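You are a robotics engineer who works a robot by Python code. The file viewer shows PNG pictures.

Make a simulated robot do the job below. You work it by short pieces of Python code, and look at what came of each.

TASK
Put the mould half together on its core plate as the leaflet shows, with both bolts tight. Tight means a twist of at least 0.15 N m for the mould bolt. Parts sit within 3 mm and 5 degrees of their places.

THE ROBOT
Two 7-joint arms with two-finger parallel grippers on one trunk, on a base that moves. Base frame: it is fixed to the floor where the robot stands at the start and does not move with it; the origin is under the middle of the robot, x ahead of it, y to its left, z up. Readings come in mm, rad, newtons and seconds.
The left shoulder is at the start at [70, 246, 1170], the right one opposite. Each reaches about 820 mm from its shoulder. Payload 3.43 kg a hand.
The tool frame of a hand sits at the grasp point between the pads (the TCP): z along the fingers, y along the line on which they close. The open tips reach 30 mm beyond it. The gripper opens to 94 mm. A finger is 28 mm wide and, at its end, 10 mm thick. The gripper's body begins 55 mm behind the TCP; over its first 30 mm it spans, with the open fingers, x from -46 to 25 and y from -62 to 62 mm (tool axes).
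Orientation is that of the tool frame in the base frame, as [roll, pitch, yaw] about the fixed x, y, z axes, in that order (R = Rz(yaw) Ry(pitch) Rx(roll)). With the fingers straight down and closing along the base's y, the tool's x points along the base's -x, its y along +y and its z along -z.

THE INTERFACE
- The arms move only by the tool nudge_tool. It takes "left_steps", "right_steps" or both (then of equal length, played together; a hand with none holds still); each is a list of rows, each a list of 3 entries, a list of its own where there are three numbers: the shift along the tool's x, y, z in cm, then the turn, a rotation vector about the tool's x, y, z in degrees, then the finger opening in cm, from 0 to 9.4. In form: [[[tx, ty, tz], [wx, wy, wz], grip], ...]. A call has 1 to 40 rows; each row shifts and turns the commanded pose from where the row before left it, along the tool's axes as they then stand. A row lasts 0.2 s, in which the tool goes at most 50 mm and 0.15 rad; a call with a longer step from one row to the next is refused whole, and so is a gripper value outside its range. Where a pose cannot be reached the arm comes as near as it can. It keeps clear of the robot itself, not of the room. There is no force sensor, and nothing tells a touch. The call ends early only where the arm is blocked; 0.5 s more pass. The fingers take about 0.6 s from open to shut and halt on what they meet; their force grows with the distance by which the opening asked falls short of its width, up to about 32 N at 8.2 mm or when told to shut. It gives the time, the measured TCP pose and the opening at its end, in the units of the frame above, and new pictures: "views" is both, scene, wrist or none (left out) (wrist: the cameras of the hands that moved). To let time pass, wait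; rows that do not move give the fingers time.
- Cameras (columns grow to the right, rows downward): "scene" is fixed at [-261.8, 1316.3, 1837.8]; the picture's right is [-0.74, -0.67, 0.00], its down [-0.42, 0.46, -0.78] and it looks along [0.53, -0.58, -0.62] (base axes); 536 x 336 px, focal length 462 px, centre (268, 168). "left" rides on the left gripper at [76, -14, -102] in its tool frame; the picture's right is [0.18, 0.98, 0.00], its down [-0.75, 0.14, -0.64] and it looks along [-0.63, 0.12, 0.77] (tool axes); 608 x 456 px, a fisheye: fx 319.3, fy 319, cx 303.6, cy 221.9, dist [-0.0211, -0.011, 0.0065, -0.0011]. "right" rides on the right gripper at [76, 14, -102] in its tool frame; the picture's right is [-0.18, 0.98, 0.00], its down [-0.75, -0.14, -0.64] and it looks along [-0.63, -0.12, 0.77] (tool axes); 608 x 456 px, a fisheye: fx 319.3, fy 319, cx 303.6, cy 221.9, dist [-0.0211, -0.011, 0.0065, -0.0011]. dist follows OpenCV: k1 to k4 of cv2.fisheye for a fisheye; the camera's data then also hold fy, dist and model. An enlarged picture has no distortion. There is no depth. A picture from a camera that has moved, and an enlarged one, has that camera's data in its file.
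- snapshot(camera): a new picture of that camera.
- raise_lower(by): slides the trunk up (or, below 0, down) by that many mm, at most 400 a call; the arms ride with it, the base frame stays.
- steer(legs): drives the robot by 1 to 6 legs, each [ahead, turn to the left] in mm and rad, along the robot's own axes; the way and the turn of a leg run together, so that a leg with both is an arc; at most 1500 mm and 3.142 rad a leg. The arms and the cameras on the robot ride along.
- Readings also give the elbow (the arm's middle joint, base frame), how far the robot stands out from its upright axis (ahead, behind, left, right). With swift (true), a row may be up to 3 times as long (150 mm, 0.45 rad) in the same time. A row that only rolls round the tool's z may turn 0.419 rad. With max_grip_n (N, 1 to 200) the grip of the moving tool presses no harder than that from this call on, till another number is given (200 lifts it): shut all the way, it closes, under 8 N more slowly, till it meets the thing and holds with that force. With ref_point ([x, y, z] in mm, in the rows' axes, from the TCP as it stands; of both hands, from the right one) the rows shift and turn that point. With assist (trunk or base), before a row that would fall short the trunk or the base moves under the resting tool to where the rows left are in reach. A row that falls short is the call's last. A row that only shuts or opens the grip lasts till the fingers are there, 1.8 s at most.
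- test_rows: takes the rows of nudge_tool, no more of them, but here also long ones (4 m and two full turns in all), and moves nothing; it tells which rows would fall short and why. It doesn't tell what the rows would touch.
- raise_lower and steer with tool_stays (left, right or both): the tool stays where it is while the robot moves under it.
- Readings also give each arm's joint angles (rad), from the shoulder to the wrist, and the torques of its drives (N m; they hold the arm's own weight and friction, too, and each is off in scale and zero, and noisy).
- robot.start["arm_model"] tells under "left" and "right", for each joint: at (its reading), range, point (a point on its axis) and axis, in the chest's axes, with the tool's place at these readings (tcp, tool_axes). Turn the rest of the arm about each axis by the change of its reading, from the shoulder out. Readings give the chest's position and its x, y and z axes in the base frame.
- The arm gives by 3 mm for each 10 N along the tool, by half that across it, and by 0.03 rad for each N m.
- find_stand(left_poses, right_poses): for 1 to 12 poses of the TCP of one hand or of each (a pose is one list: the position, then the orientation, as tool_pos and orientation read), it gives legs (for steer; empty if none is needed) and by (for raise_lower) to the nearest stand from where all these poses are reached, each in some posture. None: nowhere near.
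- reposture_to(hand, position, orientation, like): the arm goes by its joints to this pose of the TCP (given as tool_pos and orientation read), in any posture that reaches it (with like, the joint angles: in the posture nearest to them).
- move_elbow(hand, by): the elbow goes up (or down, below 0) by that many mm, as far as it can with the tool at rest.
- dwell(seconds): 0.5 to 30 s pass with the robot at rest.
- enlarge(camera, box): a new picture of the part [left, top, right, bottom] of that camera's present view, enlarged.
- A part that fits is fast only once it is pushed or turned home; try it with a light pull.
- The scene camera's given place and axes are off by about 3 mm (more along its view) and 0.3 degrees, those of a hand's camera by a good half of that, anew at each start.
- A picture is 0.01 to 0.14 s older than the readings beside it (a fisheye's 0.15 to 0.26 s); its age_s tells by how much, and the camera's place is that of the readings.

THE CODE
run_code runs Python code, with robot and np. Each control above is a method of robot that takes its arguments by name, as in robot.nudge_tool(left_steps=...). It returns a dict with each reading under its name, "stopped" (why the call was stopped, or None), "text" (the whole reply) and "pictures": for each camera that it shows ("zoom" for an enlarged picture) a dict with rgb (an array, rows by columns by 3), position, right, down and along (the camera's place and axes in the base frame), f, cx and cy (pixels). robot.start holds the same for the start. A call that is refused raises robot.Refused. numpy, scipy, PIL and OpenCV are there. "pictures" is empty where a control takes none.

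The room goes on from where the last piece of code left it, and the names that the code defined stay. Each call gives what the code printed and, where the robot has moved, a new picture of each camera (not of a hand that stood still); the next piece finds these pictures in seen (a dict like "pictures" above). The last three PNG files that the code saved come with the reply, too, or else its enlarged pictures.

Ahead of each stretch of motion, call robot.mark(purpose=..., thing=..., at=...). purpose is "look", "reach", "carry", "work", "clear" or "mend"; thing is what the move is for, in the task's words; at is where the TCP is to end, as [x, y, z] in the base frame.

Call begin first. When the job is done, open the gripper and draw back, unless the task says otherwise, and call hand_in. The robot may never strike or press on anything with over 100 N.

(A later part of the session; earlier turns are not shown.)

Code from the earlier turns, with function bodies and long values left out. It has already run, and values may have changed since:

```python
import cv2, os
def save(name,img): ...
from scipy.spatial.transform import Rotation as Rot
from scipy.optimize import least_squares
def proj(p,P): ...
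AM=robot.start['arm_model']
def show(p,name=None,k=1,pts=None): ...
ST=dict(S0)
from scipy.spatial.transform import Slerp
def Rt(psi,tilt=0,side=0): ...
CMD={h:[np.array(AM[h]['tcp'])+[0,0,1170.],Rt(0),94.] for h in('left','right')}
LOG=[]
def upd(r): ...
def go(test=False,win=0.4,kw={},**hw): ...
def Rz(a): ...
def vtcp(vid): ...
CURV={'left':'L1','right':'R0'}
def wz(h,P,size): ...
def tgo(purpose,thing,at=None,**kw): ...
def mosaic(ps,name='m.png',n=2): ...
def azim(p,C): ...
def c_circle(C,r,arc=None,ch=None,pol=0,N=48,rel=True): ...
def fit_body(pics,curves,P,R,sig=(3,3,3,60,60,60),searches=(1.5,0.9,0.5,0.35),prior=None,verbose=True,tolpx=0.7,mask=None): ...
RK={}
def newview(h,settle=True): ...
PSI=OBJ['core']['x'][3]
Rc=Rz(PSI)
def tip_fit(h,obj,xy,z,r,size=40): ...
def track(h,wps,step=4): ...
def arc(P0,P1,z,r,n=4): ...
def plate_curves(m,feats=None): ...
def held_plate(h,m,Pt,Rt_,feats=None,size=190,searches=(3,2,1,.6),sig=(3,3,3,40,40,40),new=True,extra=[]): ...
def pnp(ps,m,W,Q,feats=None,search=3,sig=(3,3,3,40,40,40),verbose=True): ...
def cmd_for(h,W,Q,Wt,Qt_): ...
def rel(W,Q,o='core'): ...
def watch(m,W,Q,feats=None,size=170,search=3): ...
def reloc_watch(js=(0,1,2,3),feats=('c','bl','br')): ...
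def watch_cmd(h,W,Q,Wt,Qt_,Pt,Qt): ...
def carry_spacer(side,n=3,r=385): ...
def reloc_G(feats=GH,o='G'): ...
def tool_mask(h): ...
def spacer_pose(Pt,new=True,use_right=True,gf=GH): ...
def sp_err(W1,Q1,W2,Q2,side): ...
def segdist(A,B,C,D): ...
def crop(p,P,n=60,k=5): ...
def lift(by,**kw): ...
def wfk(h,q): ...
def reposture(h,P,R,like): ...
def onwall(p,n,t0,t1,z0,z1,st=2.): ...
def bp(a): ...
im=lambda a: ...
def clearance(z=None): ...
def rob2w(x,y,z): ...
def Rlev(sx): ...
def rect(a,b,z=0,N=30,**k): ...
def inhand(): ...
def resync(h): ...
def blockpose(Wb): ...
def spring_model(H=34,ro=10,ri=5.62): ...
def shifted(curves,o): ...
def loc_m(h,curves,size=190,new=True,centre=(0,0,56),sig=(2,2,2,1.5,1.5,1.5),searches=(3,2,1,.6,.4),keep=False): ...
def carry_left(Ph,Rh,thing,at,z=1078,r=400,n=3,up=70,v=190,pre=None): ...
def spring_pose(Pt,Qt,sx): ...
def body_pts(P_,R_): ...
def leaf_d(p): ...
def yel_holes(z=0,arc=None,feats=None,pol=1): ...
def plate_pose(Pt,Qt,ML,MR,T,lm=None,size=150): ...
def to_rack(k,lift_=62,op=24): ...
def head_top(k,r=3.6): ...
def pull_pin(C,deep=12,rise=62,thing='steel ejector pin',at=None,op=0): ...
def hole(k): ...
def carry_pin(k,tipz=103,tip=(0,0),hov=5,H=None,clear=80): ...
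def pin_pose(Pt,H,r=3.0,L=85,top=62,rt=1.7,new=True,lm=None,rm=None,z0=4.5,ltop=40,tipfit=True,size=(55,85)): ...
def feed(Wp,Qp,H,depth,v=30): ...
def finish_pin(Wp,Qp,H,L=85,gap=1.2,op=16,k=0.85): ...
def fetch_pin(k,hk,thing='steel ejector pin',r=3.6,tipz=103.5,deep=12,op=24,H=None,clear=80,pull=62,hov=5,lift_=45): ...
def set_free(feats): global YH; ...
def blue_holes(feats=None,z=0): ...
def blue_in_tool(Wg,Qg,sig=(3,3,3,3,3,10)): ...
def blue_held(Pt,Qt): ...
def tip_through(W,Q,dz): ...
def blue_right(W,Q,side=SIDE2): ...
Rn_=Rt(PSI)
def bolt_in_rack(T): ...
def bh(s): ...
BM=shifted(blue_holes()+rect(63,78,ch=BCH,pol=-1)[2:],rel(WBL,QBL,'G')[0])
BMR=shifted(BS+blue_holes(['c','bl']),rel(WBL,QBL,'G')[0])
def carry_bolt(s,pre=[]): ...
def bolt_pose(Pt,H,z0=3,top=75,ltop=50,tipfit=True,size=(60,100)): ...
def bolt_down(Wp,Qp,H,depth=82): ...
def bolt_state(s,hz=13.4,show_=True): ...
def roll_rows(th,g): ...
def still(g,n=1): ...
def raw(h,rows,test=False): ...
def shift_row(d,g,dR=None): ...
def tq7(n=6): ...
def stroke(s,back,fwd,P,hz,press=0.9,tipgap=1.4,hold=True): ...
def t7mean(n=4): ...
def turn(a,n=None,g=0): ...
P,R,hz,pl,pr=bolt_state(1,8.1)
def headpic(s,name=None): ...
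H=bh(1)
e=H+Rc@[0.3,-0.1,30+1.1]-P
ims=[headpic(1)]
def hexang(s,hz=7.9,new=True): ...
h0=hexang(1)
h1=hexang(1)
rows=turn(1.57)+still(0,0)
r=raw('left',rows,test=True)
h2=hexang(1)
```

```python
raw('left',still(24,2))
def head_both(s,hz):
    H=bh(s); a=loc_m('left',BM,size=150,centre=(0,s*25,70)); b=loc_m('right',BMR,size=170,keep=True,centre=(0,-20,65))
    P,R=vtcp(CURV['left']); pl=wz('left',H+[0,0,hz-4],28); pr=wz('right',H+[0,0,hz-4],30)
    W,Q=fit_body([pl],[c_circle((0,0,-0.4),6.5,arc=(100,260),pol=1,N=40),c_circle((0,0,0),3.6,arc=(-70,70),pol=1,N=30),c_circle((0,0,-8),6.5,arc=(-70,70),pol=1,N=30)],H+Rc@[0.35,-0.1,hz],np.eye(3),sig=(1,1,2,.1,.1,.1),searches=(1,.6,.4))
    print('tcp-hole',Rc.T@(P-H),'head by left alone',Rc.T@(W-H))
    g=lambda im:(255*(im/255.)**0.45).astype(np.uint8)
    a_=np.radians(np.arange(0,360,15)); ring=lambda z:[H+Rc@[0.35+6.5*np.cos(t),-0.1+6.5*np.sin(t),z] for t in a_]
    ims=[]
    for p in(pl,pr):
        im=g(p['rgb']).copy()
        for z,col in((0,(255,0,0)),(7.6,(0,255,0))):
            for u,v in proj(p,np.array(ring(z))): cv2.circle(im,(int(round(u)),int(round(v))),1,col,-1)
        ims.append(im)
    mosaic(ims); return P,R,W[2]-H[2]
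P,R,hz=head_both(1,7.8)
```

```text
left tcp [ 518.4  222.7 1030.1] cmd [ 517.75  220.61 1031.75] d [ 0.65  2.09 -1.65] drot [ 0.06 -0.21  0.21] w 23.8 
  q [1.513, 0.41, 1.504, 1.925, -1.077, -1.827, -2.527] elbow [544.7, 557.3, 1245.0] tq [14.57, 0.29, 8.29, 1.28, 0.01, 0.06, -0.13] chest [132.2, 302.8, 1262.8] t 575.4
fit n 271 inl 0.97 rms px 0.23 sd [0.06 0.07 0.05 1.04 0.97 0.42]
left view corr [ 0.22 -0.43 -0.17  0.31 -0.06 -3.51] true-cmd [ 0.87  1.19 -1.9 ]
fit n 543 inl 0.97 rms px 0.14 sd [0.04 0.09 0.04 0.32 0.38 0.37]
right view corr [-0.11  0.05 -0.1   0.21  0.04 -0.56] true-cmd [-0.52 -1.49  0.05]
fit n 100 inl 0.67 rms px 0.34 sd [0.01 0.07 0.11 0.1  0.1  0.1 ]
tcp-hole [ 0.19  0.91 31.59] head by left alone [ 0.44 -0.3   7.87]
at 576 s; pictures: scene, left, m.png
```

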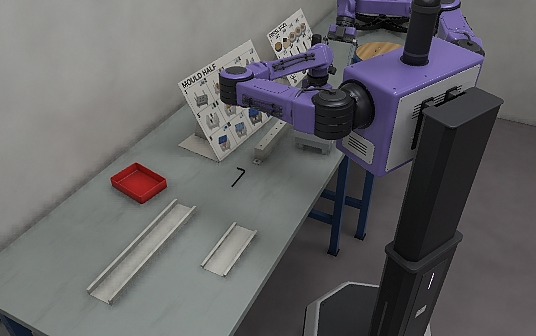

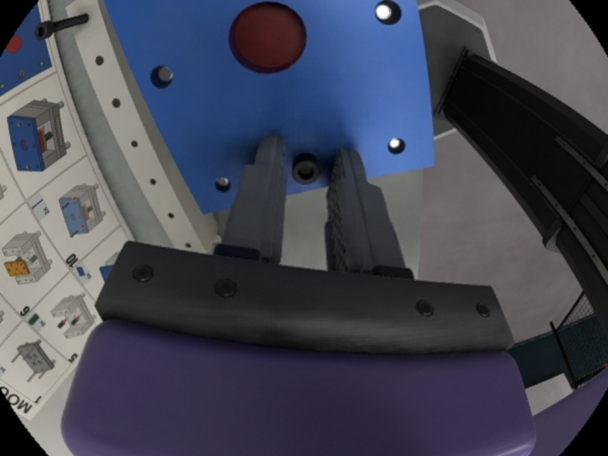

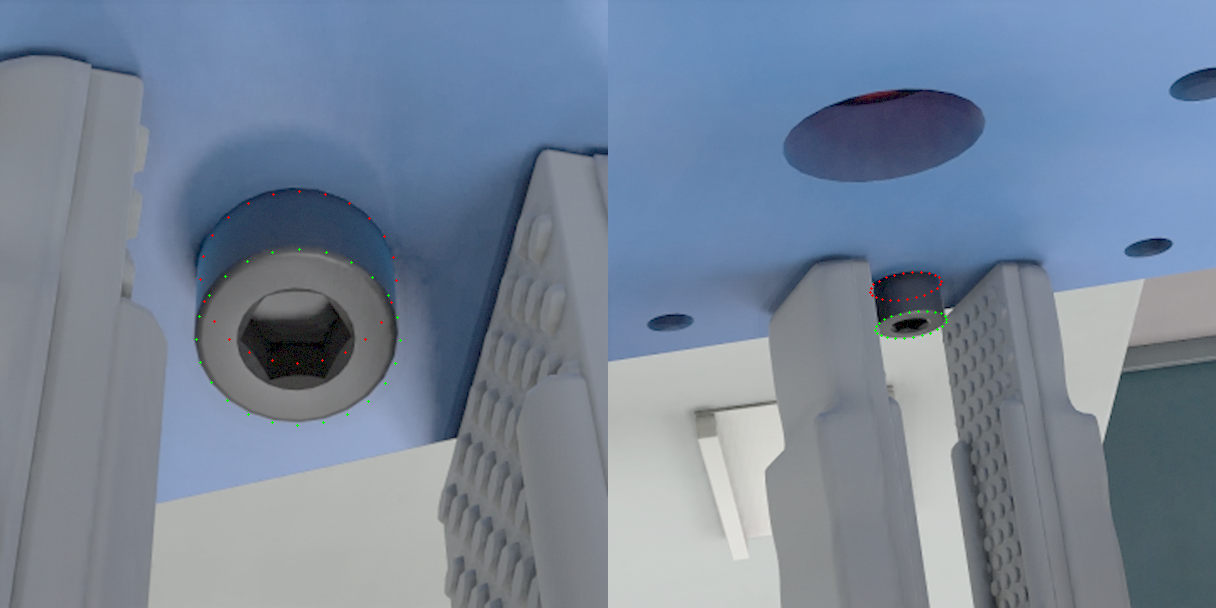

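```python
H=bh(1); e=H+Rc@[0.35,-0.2,30+1.1]-P; e[:2]*=0.7
rows=shift_row(e,24)+roll_rows(-5.3,24)+still(24,2)+still(0,2); r=raw('left',rows,test=True); assert 'every row is in reach' in r['text']
raw('left',rows); h0=hexang(1)
raw('left',turn(2.62,n=12)); t=t7mean(2); h1=hexang(1); mosaic([h0,h1])
```

```text
every row is in reach
left tcp [ 519.   222.  1028.8] cmd [ 518.1   219.91 1031.26] d [ 0.9   2.09 -2.46] drot [-0.35 -0.   -0.12] w 11.9 
  q [2.375, -0.019, 0.742, 1.923, -0.517, -0.864, 2.089] elbow [461.7, 458.8, 1449.9] tq [12.77, 4.34, 3.5, -3.05, -0.23, -0.1, -0.16] chest [132.5, 301.2, 1259.1] t 580.3
fit n 356 inl 0.98 rms px 0.24 sd [0.06 0.06 0.05 0.8  0.7  0.32]
left view corr [ 0.22 -0.67 -0.15  0.83  0.71 -3.91] true-cmd [ 1.02  0.65 -1.62]
left tcp [ 519.2  222.1 1028.9] cmd [ 518.1   219.91 1031.26] d [ 1.1   2.19 -2.36] drot [-0.12 -0.01  0.27] w 11.5 
  q [1.911, 0.314, 1.143, 1.918, -0.956, -1.393, -0.054] elbow [535.0, 533.9, 1343.5] tq [13.36, 0.54, 6.86, -0.68, -0.26, -0.11, -0.25] chest [132.6, 302.2, 1260.5] t 583.8
tq7 [-0.25, -0.26, -0.16] mean -0.223 lag deg -0.08 w 11.4
fit n 208 inl 1.0 rms px 0.22 sd [0.06 0.1  0.06 0.92 0.87 0.4 ]
left view corr [ 0.07 -0.73  0.25  0.67 -0.04 -3.25] true-cmd [ 1.33  0.89 -1.47]
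at 585 s; pictures: scene, left, m.png
```

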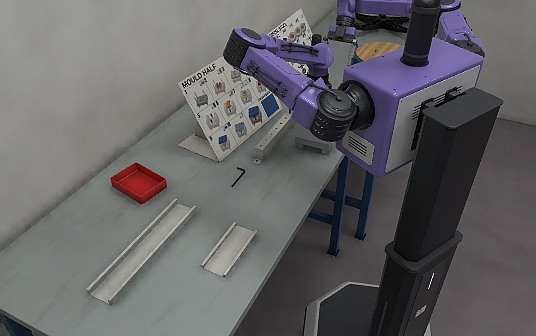

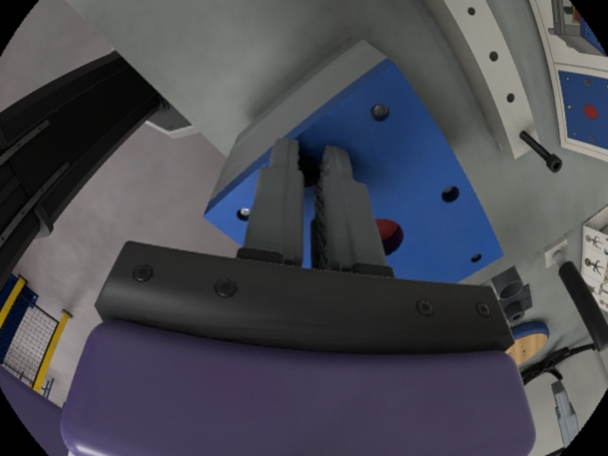

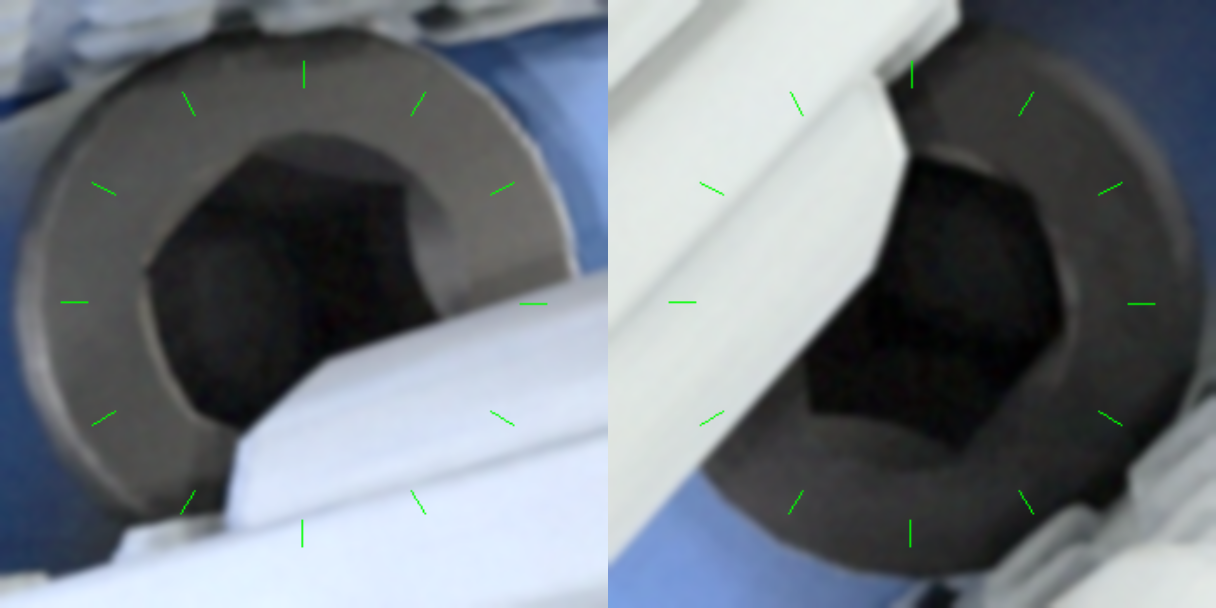

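```python
base=[l['left_joint torques'][6] for l in LOG if 'left_joint torques' in l and l.get('left_width',0)>20]
print('free baseline',np.mean(base).round(3),np.std(base).round(3),len(base))
v=[]
for i in range(4): upd(robot.dwell(seconds=0.5)); v.append(ST['left_joint torques'][6])
print('at rest',v)
import io,contextlib
v=[]
for i in range(6):
    with contextlib.redirect_stdout(io.StringIO()): raw('left',turn(np.radians(1.0),n=1))
    v.append((ST['left_joint torques'][6],ST['left_joint angles'][6],ST['clock'],ST['left_width']))
print(v)
```

```text
free baseline -0.105 0.031 188
at rest [-0.18, -0.07, -0.19, -0.12]
[(-0.28, -0.07, 587.5, 11.5), (-0.27, -0.082, 587.9, 11.5), (-0.25, -0.099, 588.5, 11.6), (-0.26, -0.113, 589.0, 11.8), (-0.28, -0.127, 589.4, 11.8), (-0.28, -0.154, 590.2, 11.8)]
at 590 s; pictures: scene, left
```

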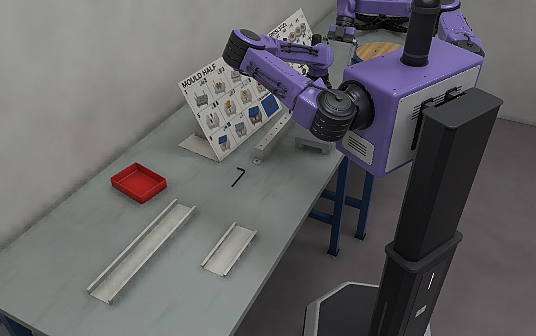

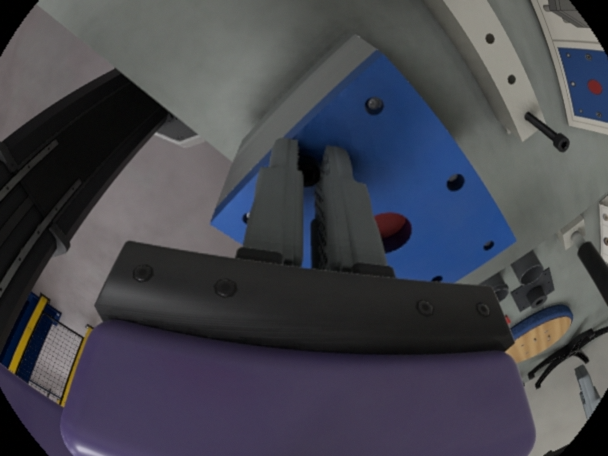

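```python
def link_frames(h,q):
    m=AM[h]; at=np.array(m['at']); pts=np.array(m['point'],float); ax=np.array(m['axis'],float); R=np.eye(3); t=np.zeros(3); out=[]
    for i in range(7):
        a=R@ax[i]; p=R@pts[i]+t; dR=Rot.from_rotvec(a*(q[i]-at[i])).as_matrix(); R=dR@R; t=dR@(t-p)+p; out.append((a,p/1000,R.copy()))
    return out
def regress(h,q):
    F=link_frames(h,q); Y=np.zeros((7,21)); g=np.array([0,0,9.81])
    for k in range(7):
        for i in range(k+1):
            Y[i,3*k:3*k+3]=np.cross(g,F[i][0])@F[k][2]
    return Y
for h in('left','right'):
    L=[l for l in LOG if h+'_joint torques' in l and l[h+'_width']>21 and not(26<l[h+'_width']<31 or 46<l[h+'_width']<48 or 56<l[h+'_width']<58)]
    seen_=set(); D=[]
    for l in L:
        k=tuple(np.round(l[h+'_joint angles'],1))
        D.append((l[h+'_joint angles'],l[h+'_joint torques'],k))
    from collections import Counter; cn=Counter(d[2] for d in D)
    Ys=np.array([regress(h,d[0]) for d in D]); T_=np.array([d[1] for d in D]); wt=np.array([cn[d[2]]**-.5 for d in D]); sg=np.array([.6,.5,.4,.4,.08,.08,.03])
    def res(x): s=np.r_[1,x[:6]]; return np.r_[(((Ys@x[13:])*s+x[6:13]-T_)/sg*wt[:,None]).ravel(),x[13:]*1e-2,(x[:6]-1)/0.5]
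    s=least_squares(res,np.r_[np.ones(6),np.zeros(28)],loss='soft_l1'); sd=np.sqrt(np.diag(np.linalg.pinv(s.jac.T@s.jac)))
    print(h,len(cn),'scales rel. j1',s.x[:6].round(3),'sd',sd[:6].round(3),'zero',s.x[6:13].round(2),'rms',(((Ys@s.x[13:])*np.r_[1,s.x[:6]]+s.x[6:13]-T_)).std(0).round(2))
```

```text
left 49 scales rel. j1 [0.88 0.89 0.92 1.   1.   0.99] sd [0.04 0.05 0.07 0.39 0.39 0.5 ] zero [ 0.37  0.16  0.47  0.92  0.01  0.04 -0.11] rms [0.28 0.27 0.12 0.16 0.03 0.04 0.02]
right 33 scales rel. j1 [0.83 0.95 0.91 0.84 0.71 1.18] sd [0.16 0.15 0.08 0.25 0.25 0.48] zero [ 2.47 -0.58  0.86 -0.09 -0.26 -0.04 -0.03] rms [0.52 0.28 0.42 0.17 0.06 0.07 0.02]
at 590 s; pictures: none, as the robot has not moved
```

```python
import inspect
print({h:(CMD[h][0].round(1),Rot.from_matrix(CMD[h][1]).as_euler('xyz',degrees=True).round(1),CMD[h][2]) for h in CMD})
print(ST['left_joint angles'],ST['right_joint angles'])
print(RK['b2'],bh(1),bh(-1),PSI, Rn_)
print([k for k in ST])
a=robot.snapshot(camera='scene')['pictures']['scene']['rgb']; b=robot.snapshot(camera='right')['pictures']['right']['rgb']; c=robot.snapshot(camera='left')['pictures']['left']['rgb']
save('a.png',cv2.resize(a,None,fx=2,fy=2,interpolation=cv2.INTER_CUBIC)); save('b.png',np.hstack([c,b]))
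```

```text
{'left': (array([ 518.1,  219.9, 1031.3]), array([-179.7,   -0.2,   50.3]), 0.0), 'right': (array([ 616.7,  -29.4, 1109. ]), array([180. ,  33. , -71.7]), 94)}
[1.899, 0.319, 1.154, 1.92, -0.963, -1.403, -0.154] [1.77, 0.817, 1.292, 1.323, 1.73, 1.841, 0.894]
[693.5 140.2 962.1] [518.72 220.87 998.26] [558.3  101.25 998.33] 18.257832310395646 [[-0.95 -0.31  0.  ]
 [-0.31  0.95  0.  ]
 [ 0.    0.   -1.  ]]
['stopped', 'text', 'clock', 'left_tool_pos', 'left_orientation', 'left_width', 'left_joint angles', 'left_joint torques', 'left_elbow', 'right_tool_pos', 'right_orientation', 'right_width', 'right_joint angles', 'right_joint torques', 'right_elbow', 'trunk travel left (down, up)', 'robot x, y, heading', 'stands out', 'chest position', 'chest axes', 'pictures', 'arm_model', "left joints allow a turn about the tool's z of", "right joints allow a turn about the tool's z of", '_moved', 'left hand out of reach, approached as far as the arm can']
at 590 s; pictures: a.png, b.png
```

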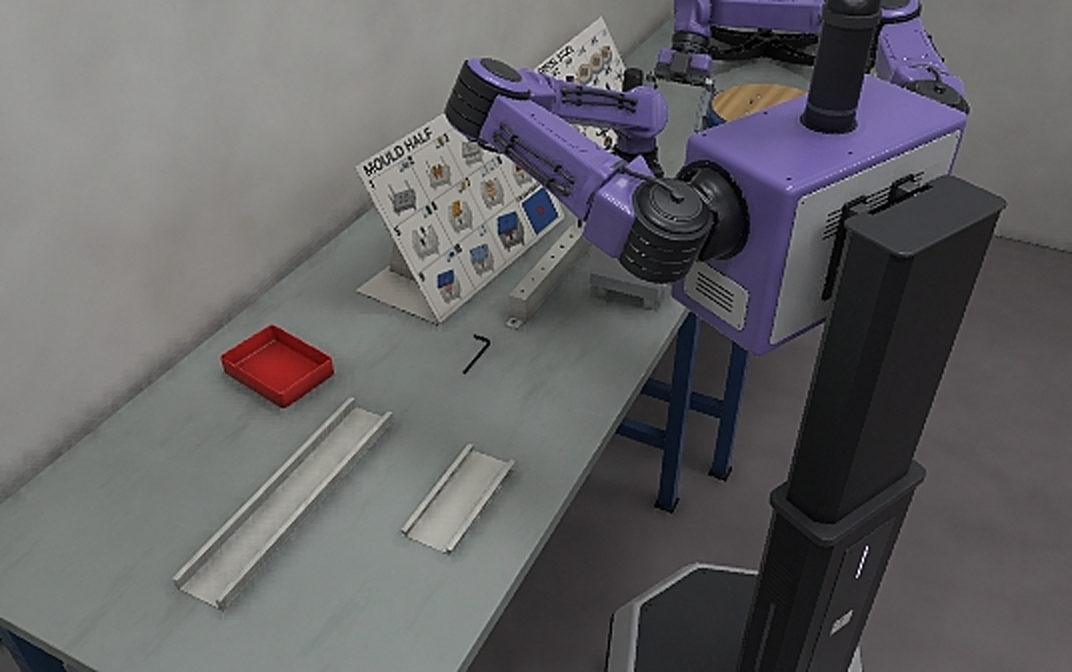

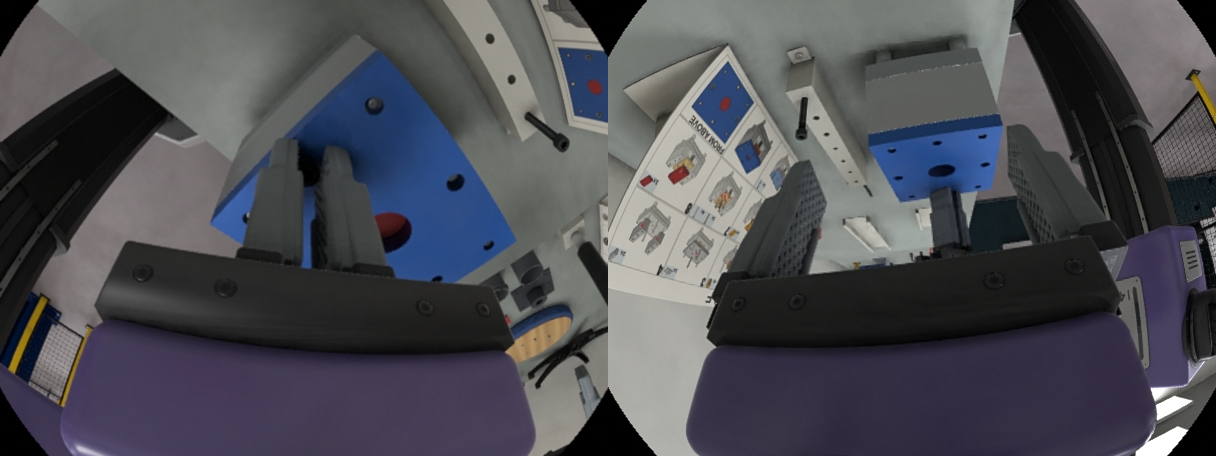

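```python
print(ST['text'][:1500])
T=np.array(RK['b2']); print(RK)
Rn_=Rt(PSI); P0=CMD['left'][0].copy(); R0=CMD['left'][1].copy()
sl=Slerp([0,1],Rot.from_matrix([R0,Rn_])); Rf=lambda a:sl(a).as_matrix()
Ph=T+[0,0,42]-np.array([1,0.7,-2])
wp=[(None,None,26,50,0.05),(None,None,None,50,0.35),(P0+[0,0,22],None,None,70),(np.r_[(P0+(Ph-P0)*0.85)[:2],1052],Rf(0.93),None,150),(Ph+[0,0,12],Rn_,None,90),(Ph,None,None,50)]
track('left',wp,step=3)
print([round(leaf_d(p),0) for p in (Ph+[0,0,60],Ph+[0,0,150],Ph+[0,0,250])])
r=go(test=True,left=wp); print(r['text'])
```

```text
clock: 0.0
left_tool_pos: [382.8, 453.8, 1243.1]
left_orientation: [3.141, -0.002, -3.141]
left_width: 94.0
left_joint angles: [2.96, -0.164, -0.78, 1.698, 0.771, -1.719, -0.272]
left_joint torques: [8.96, -3.39, -1.53, -5.83, -0.02, 0.04, -0.1]
left_elbow: [142.6, 216.7, 1450.7]
right_tool_pos: [358.5, 27.5, 1152.6]
right_orientation: [-3.141, -0.002, 3.141]
right_width: 93.8
right_joint angles: [2.15, 0.305, 1.534, 1.815, 1.524, 1.915, -2.258]
right_joint torques: [13.39, 2.23, 7.45, -4.23, -0.04, -0.07, -0.04]
right_elbow: [311.0, -303.1, 1325.6]
trunk travel left (down, up): [-750.0, 90.0]
robot x, y, heading: [-1.4, 2.2, -0.003]
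stands out: [434.0, 272.0, 517.0, 357.0]
chest position: [0.4, 1.3, 1169.3]
chest axes: [[1.0, 0.0, -0.0001], [0.0, 1.0, -0.0001], [0.0001, 0.0001, 1.0]]
{'p1': array([629.2 , 371.52, 949.32]), 'p2': array([640.07, 332.86, 949.95]), 'p3': array([650.48, 294.42, 949.63]), 'p4': array([661.5 , 255.62, 949.53]), 'br': array([671.98, 217.13, 941.86]), 'b1': array([682.76, 178.61, 962.14]), 'b1f': array([682.41, 178.73, 907.9 ]), 'b2f': array([692.86, 140.08, 908.05]), 'p1f': array([629.2 , 371.25, 908.04]), 'ca': array([608.38, 385.96, 909.81]), 'cb': array([639.22, 394.83, 907.68]), 'cc': array([683.86, 116.1 , 905.11]), 'b2': array([693.5, 140.2, 962.1])}
0 [ 518.  220. 1031.] [ 1.88  0.32  1.17  1.92 -0.96 -1.43 -0.14] 0.0 [ 534.  534. 1337.] 409
3 [ 518.  220. 1044.] [ 1.87  0.34  1.23  1.92 -0.94 -1.5  -0.11] 0.0 [ 535.  539. 1333.] 408
6 [ 537.  211. 1053.] [ 1.88  0.32  1.23  1.84 -0.9  -1.51  0.13] 0.0 [ 534.  533. 1336.] 426
9 [ 561.  200. 1053.] [ 1.87  0.28  1.21  1.73 -0.87 -1.51  0.44] 0.0 [ 534.  521. 1336.] 450
12 [ 585.  189. 1053.] [ 1.86  0.24  1.2   1.62 -0.84 -1.51  0.76] 0.0 [ 534.  508. 1334.] 475
15 [ 609.  178. 1052.] [ 1.85  0.19  1.19  1.49 -0.81 -1.53  1.07] 0.0 [ 534.  493. 1329.] 499
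18 [ 632.  167. 1052.] [ 1.83  0.13  1.19  1.36 -0.78 -1.55  1.39] 0.0 [ 533.  477. 1323.] 524
21 [ 656.  156. 1052.] [ 1.8   0.07  1.18  1.21 -0.75 -1.57  1.7 ] 0.0 [ 531.  459. 1315.] 548
24 [ 684.  143. 1029.] [ 1.71 -0.03  1.18  0.98 -0.76 -1.59  1.89] 0.0 [ 527.  431. 1289.] 579
27 [ 692.  140. 1006.] [ 1.63 -0.06  1.22  0.89 -0.82 -1.59  1.91] 0.0 [ 524.  421. 1266.] 589
[np.float64(173.0), np.float64(219.0), np.float64(269.0)]
28 rows: every row is in reach
every row is in reach
at 590 s; pictures: scene
```

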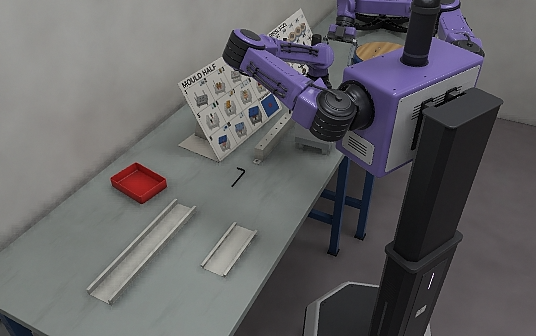

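```python
import linecache
ks=[k for k in linecache.cache if not k.endswith('.py') or 'piece' in k or 'code' in k]
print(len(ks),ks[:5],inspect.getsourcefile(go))
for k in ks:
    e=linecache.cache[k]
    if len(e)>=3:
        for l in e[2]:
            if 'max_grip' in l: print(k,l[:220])
```

```text
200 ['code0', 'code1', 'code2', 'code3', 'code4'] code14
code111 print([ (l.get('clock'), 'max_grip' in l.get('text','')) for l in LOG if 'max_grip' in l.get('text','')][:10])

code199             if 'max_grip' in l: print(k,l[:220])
at 590 s; pictures: none, as the robot has not moved
```

```python
r=tgo('reach','mould bolt',at=T+[0,0,19.5],left=wp)
newview('left'); C,pl=bolt_in_rack(T); save('v.png',show(pl))
```

```text
28 rows: every row is in reach
left tcp [ 692.8  139.9 1005. ] cmd [ 692.5  139.5 1006.1] d [ 0.3  0.4 -1.1] drot [ 0.07  0.08 -0.35] w 26.2 
  q [1.859, -0.225, 0.693, 0.888, -0.3, -1.328, 1.665] elbow [504.6, 388.3, 1316.8] tq [18.97, 2.05, 3.66, -4.03, -0.06, 0.13, -0.14] chest [132.7, 302.3, 1261.1] t 596.2
fit n 112 inl 0.9 rms px 0.37 sd [0.13 0.07 0.23 3.3  5.94 0.1 ]
[-0.28 -0.05  0.77] [0.02 0.01 1.  ] in tool [-0.74 -0.49 42.09]
at 597 s; pictures: scene, left, v.png
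```

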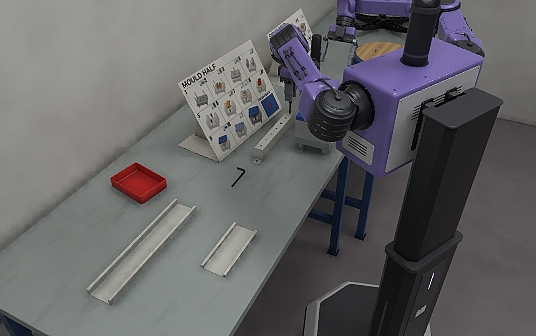

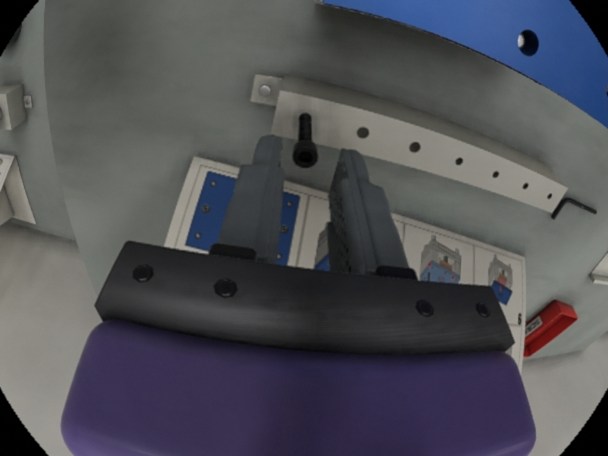

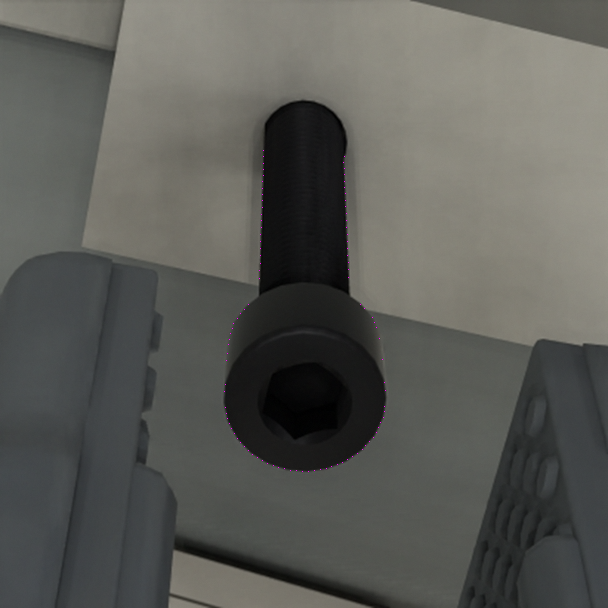

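```python
Pg=pull_pin(C,deep=10.5,at=bh(-1)+[0,0,31],thing='mould bolt')
assert 9<ST['left_width']<14
carry_bolt(-1,pre=[(Pg+[0,0,6],None,None,30),(Pg+[0,0,62],None,None,75),(Pg+[0,0,90],None,None,120)])
Wp,Qp,Ptip=bolt_pose((1,0.5,117.5),bh(-1),tipfit=False)
```

```text
11 rows: every row is in reach
left tcp [695.3 138.9 982.2] cmd [693.35 139.28 983.51] d [ 1.95 -0.38 -1.31] drot [ 0.1  -0.03 -0.35] w 11.6 
  q [1.801, -0.232, 0.695, 0.852, -0.342, -1.312, 1.658] elbow [506.7, 388.1, 1297.7] tq [18.8, 2.19, 3.79, -3.95, 0.02, 0.09, -0.09] chest [133.1, 302.3, 1257.2] t 599.4
width 11.6
18 rows: every row is in reach
left tcp [ 559.2  101.4 1119. ] cmd [ 558.6   100.29 1122.03] d [ 0.6   1.11 -3.03] drot [-0.25  0.28 -0.23] w 11.6 
  q [2.29, -0.218, 0.895, 1.337, -0.197, -1.342, 1.96] elbow [452.8, 396.6, 1423.2] tq [14.5, 5.82, 4.12, -5.03, 0.08, 0.0, -0.15] chest [133.8, 302.1, 1258.1] t 603.6
fit n 343 inl 0.95 rms px 0.31 sd [0.07 0.1  0.09 1.04 0.92 0.35]
left view corr [ 0.47 -0.15 -0.14  1.76  0.73 -3.57] true-cmd [ 1.19  0.05 -2.38]
fit n 514 inl 0.98 rms px 0.15 sd [0.04 0.09 0.04 0.32 0.38 0.37]
right view corr [ 0.26 -0.05 -0.06 -0.2   0.11  0.23] true-cmd [-0.26 -1.54 -0.01]
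fit n 140 inl 0.91 rms px 0.4 sd [0.03 0.03 1.5  0.82 0.8  0.1 ]
tip-hole [-0.81 -1.14  3.83] lean deg [ 0.12 -0.15] tip in tool [  1.29   0.28 117.5 ] top in tool [ 1.64 -0.06 19.5 ]
at 604 s; pictures: scene, left, m.png, v.png
```

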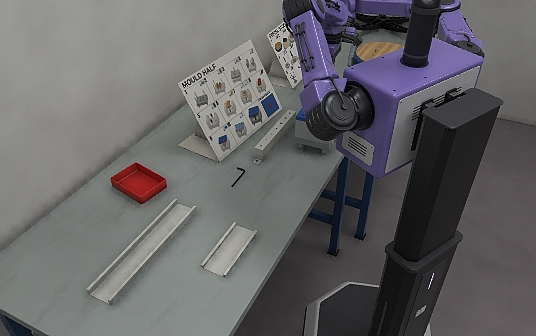

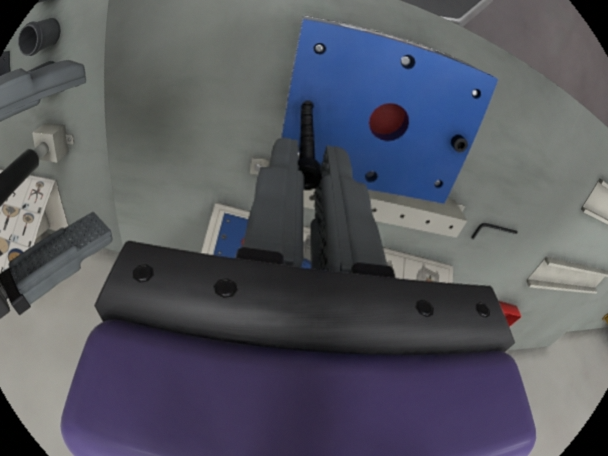

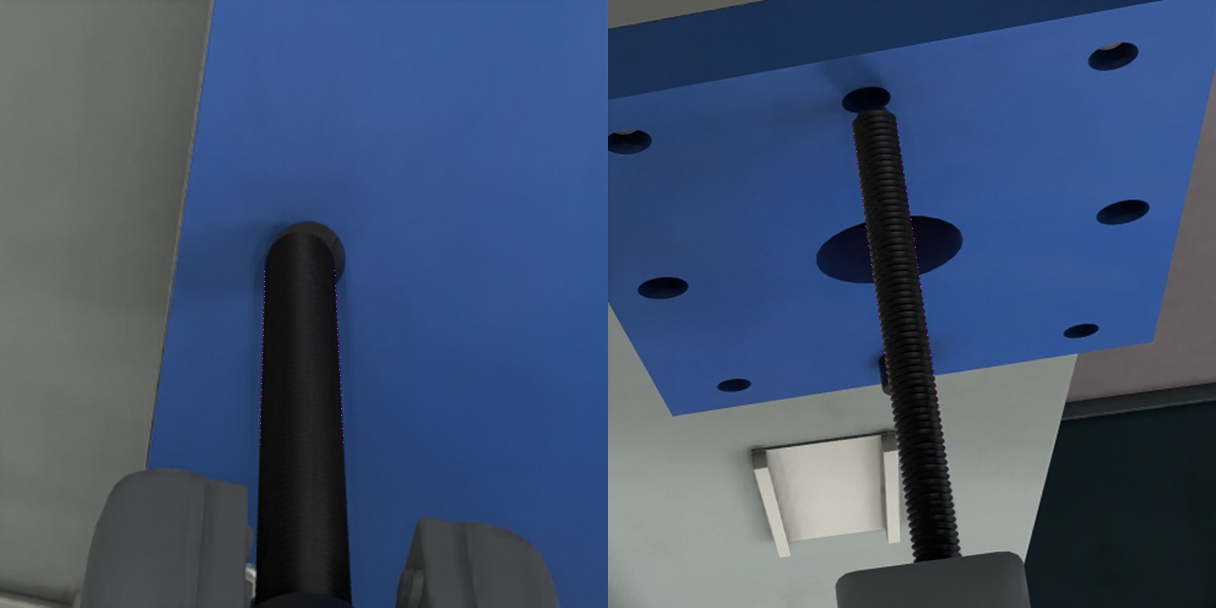

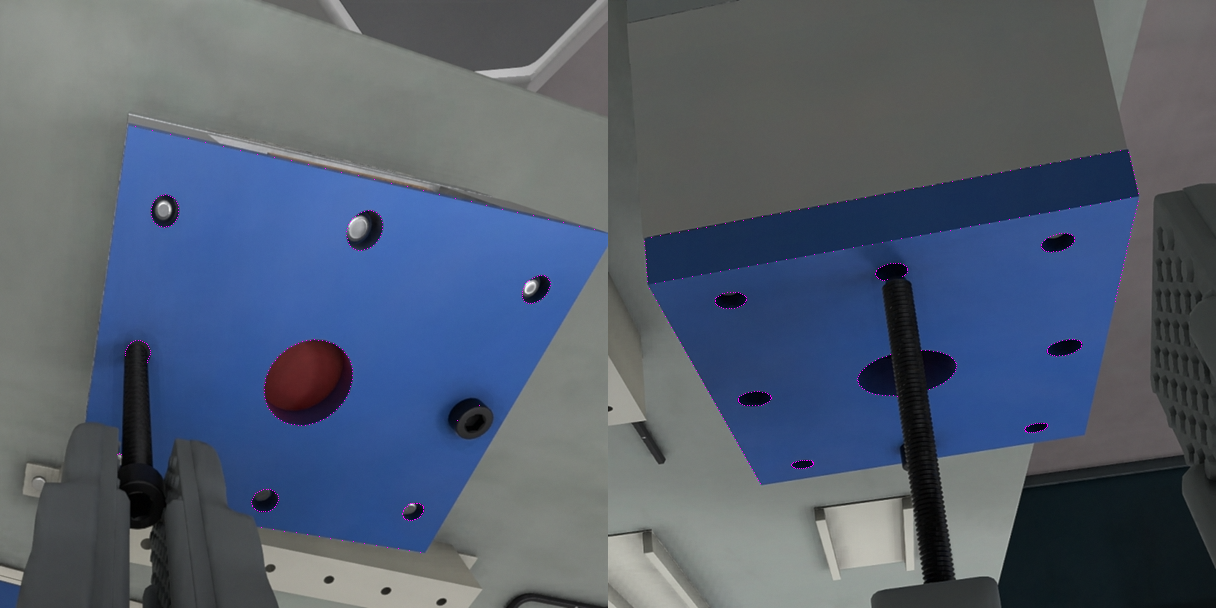

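```python
feed(Wp,Qp,bh(-1),24,v=20)
Wp,Qp,_=bolt_pose(Ptip,bh(-1)-[0,0,24],z0=27,top=80,ltop=62,tipfit=False,size=(60,80))
```

```text
11 rows: every row is in reach
left tcp [ 560.7  101.7 1091.6] cmd [ 558.7   101.85 1094.21] d [ 2.   -0.15 -2.61] drot [-0.14  0.44 -0.23] w 11.6 
  q [2.257, -0.237, 0.86, 1.356, -0.232, -1.267, 1.941] elbow [454.8, 393.9, 1419.0] tq [14.7, 5.61, 4.13, -4.37, -0.03, 0.16, -0.12] chest [133.9, 302.2, 1258.1] t 606.6
fit n 336 inl 0.95 rms px 0.36 sd [0.06 0.1  0.09 1.03 0.88 0.37]
left view corr [-0.58  0.04  0.01  1.11  0.7  -3.86] true-cmd [ 0.65 -0.15 -2.28]
fit n 513 inl 0.98 rms px 0.18 sd [0.04 0.09 0.04 0.33 0.38 0.37]
right view corr [ 0.01 -0.17  0.11  0.36  0.18  0.33] true-cmd [-0.25 -1.71  0.1 ]
fit n 140 inl 0.99 rms px 0.48 sd [0.05 0.05 1.5  1.08 0.91 0.1 ]
tip-hole [-0.94  0.23  0.11] lean deg [ 0.12 -0.11] tip in tool [  1.36   0.29 117.5 ] top in tool [ 1.76 -0.04 19.5 ]
at 607 s; pictures: scene, left, m.png, v.png
```

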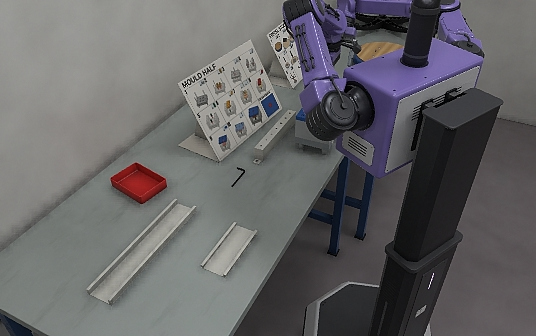

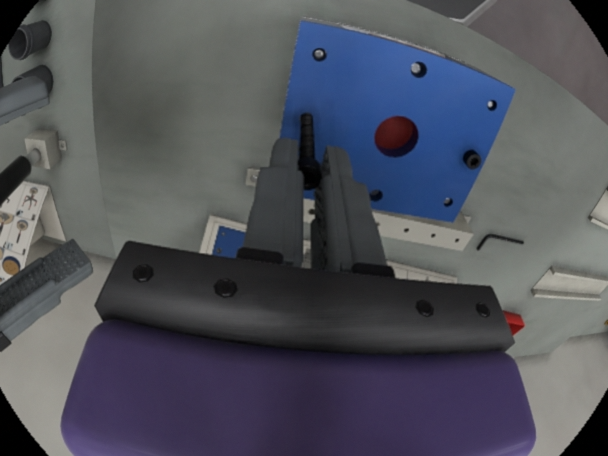

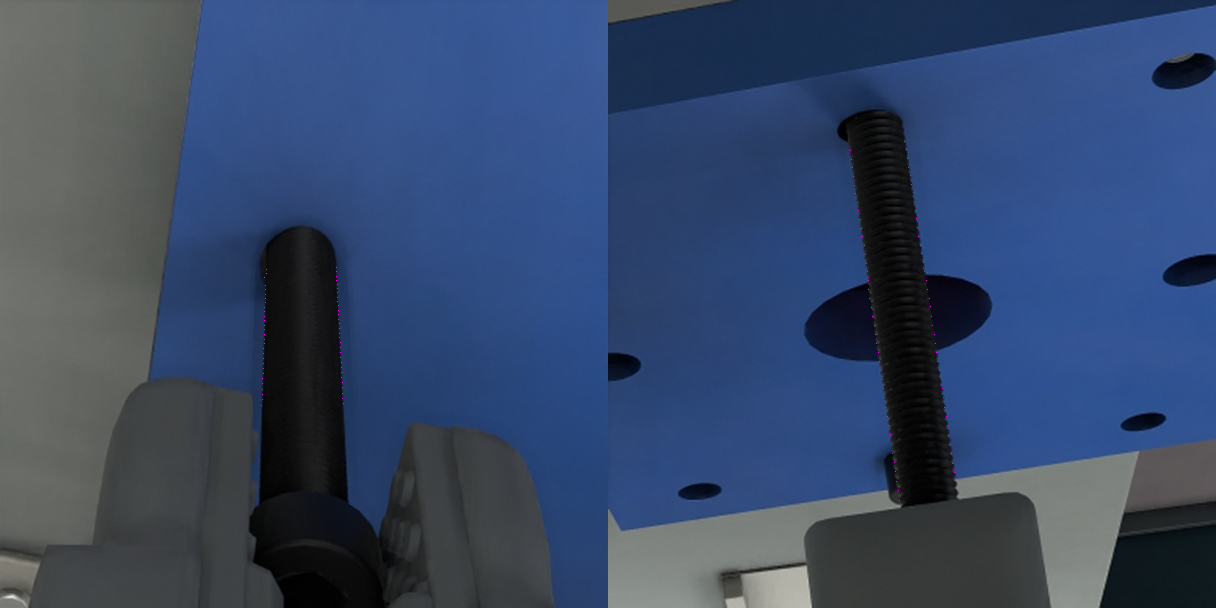

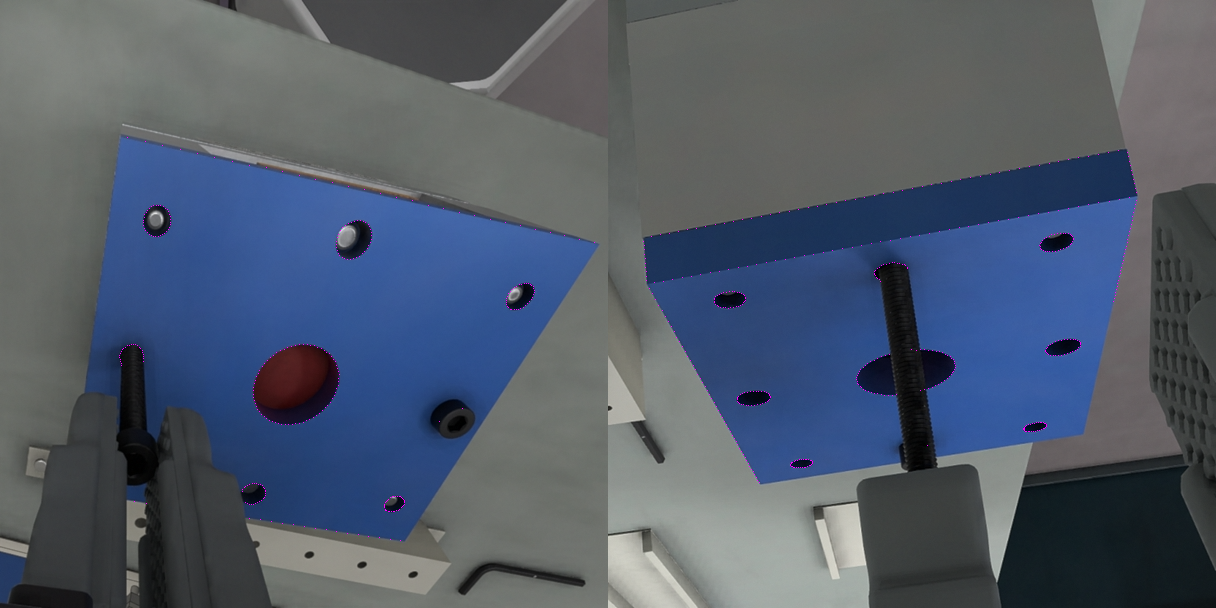

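```python
bolt_down(Wp,Qp,bh(-1))
a=loc_m('left',BM,size=150,centre=(0,-25,70)); b=loc_m('right',BMR,size=170,keep=True,centre=(0,-20,65))
P,R=vtcp(CURV['left']); print('tcp-hole',Rc.T@(P-bh(-1)),np.degrees(Rc.T@R[:,2])[:2])
pl=wz('left',P+R@[0,0,24],40); pr=wz('right',P+R@[0,0,24],70); pts=[P+R@[1.7,0,z] for z in(19.5,27.5)]
mosaic([show(pl,pts=pts),show(pr,pts=pts)])
```

```text
13 rows: every row is in reach
left tcp [ 560.   103.8 1034.8] cmd [ 559.56  101.85 1036.12] d [ 0.44  1.95 -1.32] drot [ 0.03  0.26 -0.23] w 11.6 
  q [2.124, -0.255, 0.838, 1.353, -0.387, -1.173, 1.97] elbow [473.2, 384.5, 1387.6] tq [15.07, 5.48, 4.84, -4.05, -0.05, 0.1, -0.07] chest [132.7, 301.2, 1260.5] t 610.0
fit n 323 inl 0.94 rms px 0.22 sd [0.05 0.08 0.06 0.81 0.69 0.34]
left view corr [-0.27 -0.3  -0.08  1.17  0.32 -3.51] true-cmd [ 0.35  0.52 -1.17]
fit n 431 inl 0.97 rms px 0.16 sd [0.04 0.09 0.04 0.34 0.39 0.39]
right view corr [-0.11 -0.12  0.03  0.28 -0.02 -0.16] true-cmd [-0.37 -1.83  0.13]
tcp-hole [ 1.88  0.56 36.62] [0.15 0.11]
at 611 s; pictures: scene, left, m.png
```

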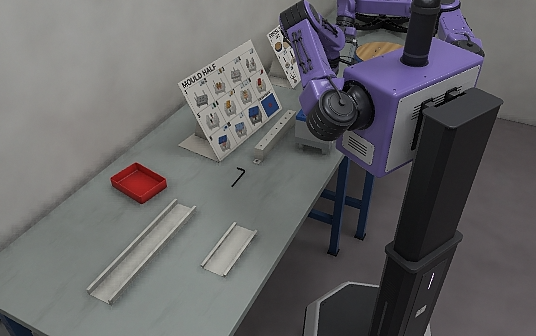

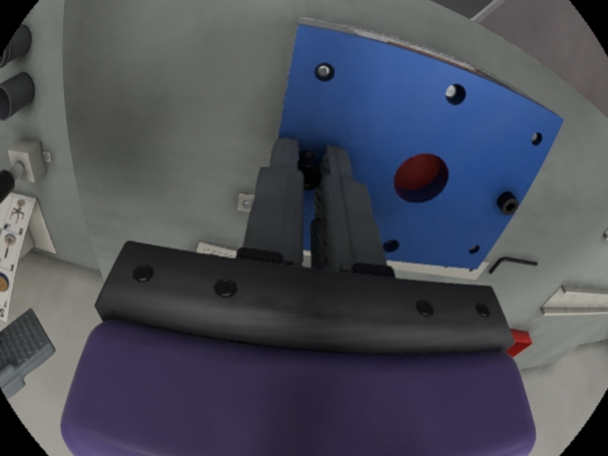

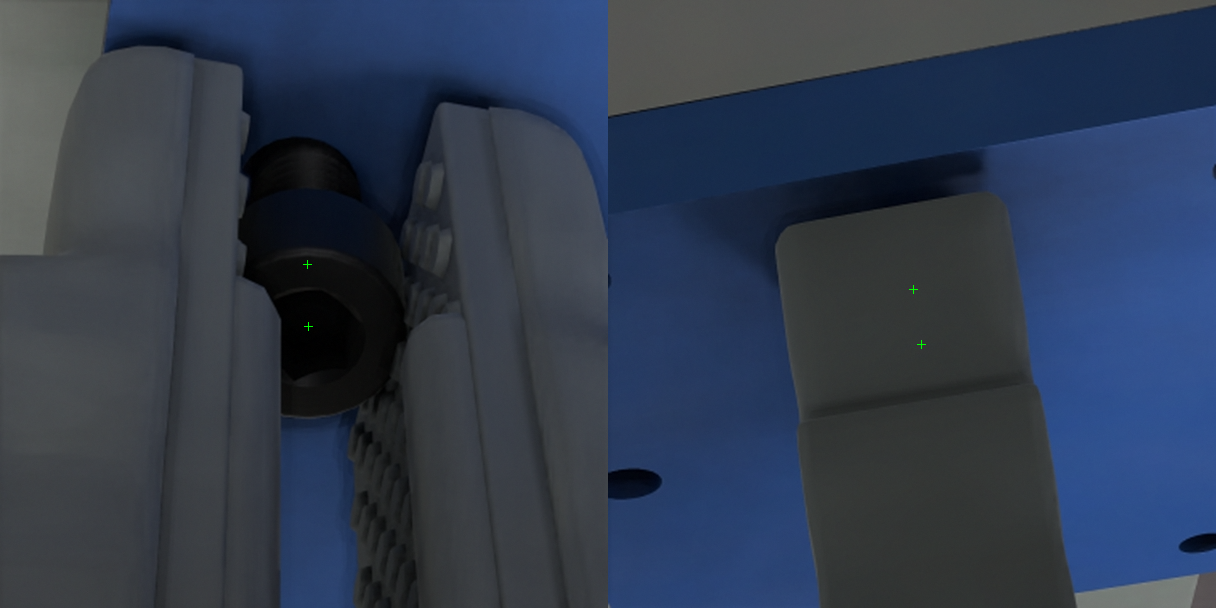

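```python
H=bh(-1)
Pc=CMD['left'][0]-[0,0,3.9]
dR=Rot.from_rotvec(np.cross(R[:,2],[0,0,-1.])).as_matrix(); Rv=dR@CMD['left'][1]
Pc2=Pc+np.r_[(H+Rc@[0.25,-0.1,0]-P)[:2],0]
tgo(None,None,left=[(Pc,None,None,8),(None,None,None,20,0.3),(None,None,24,50,0.4)])
Pr=CMD['right'][0]+Rc@[-15,-70,20]
tgo('work','mould bolt',at=Pc2,left=[(Pc2,Rz(43)@Rv,None,50)],right=[(Pr,None,None,70)])
P,R,hz,pl,pr=bolt_state(-1,13.8)
```

```text
8 rows: every row is in reach
left tcp [ 559.7  102.9 1031.1] cmd [ 559.56  101.85 1032.22] d [ 0.14  1.05 -1.12] drot [-0.    0.13 -0.23] w 24.4 
  q [2.117, -0.262, 0.831, 1.351, -0.393, -1.159, 1.97] elbow [472.1, 381.3, 1385.6] tq [15.11, 4.58, 4.53, -3.95, 0.01, 0.07, -0.1] chest [132.4, 301.1, 1260.4] t 612.6
8 rows: every row is in reach
left tcp [ 558.2  101.9 1030.9] cmd [ 558.22  100.71 1032.22] d [-0.02  1.19 -1.32] drot [ 0.    0.31 -0.09] w 24.4 
  q [2.194, -0.333, 0.745, 1.349, -0.236, -1.108, 2.621] elbow [453.2, 368.1, 1396.5] tq [15.4, 5.47, 3.4, -4.55, 0.09, -0.02, -0.08] chest [133.7, 302.1, 1258.3] t 614.7
right tcp [ 624.3 -101.3 1128.7] cmd [ 624.35 -100.57 1128.97] d [-0.05 -0.73 -0.27] drot [-0.06  0.01 -0.03] w 94.0 
  q [1.824, 0.798, 1.216, 1.091, 1.674, 2.046, 0.614] elbow [321.0, -182.4, 1306.2] tq [18.89, -2.37, 7.44, -1.93, 0.39, 0.26, -0.01] chest [133.7, 302.1, 1258.3] t 614.7
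fit n 171 inl 0.95 rms px 0.32 sd [0.07 0.13 0.09 1.01 1.08 0.41]
left view corr [ 0.03 -0.06 -0.24 -0.16 -0.23 -2.74] true-cmd [ 0.02  0.18 -0.84]
fit n 65 inl 0.74 rms px 0.72 sd [0.21 0.54 0.3  1.36 1.13 1.34]
right view corr [-3.09  1.7   1.76 -0.5  -1.23  0.29] true-cmd [-11.15  71.04 -18.12]
fit n 52 inl 0.87 rms px 0.45 sd [0.04 0.12 0.18 0.1  0.1  0.1 ]
tcp-hole [-0.16 -0.32 33.04] tool z lean [0.19 0.16] head [ 0.49 -0.02 13.45] q7 2.621
at 615 s; pictures: scene, right, left, m.png
```

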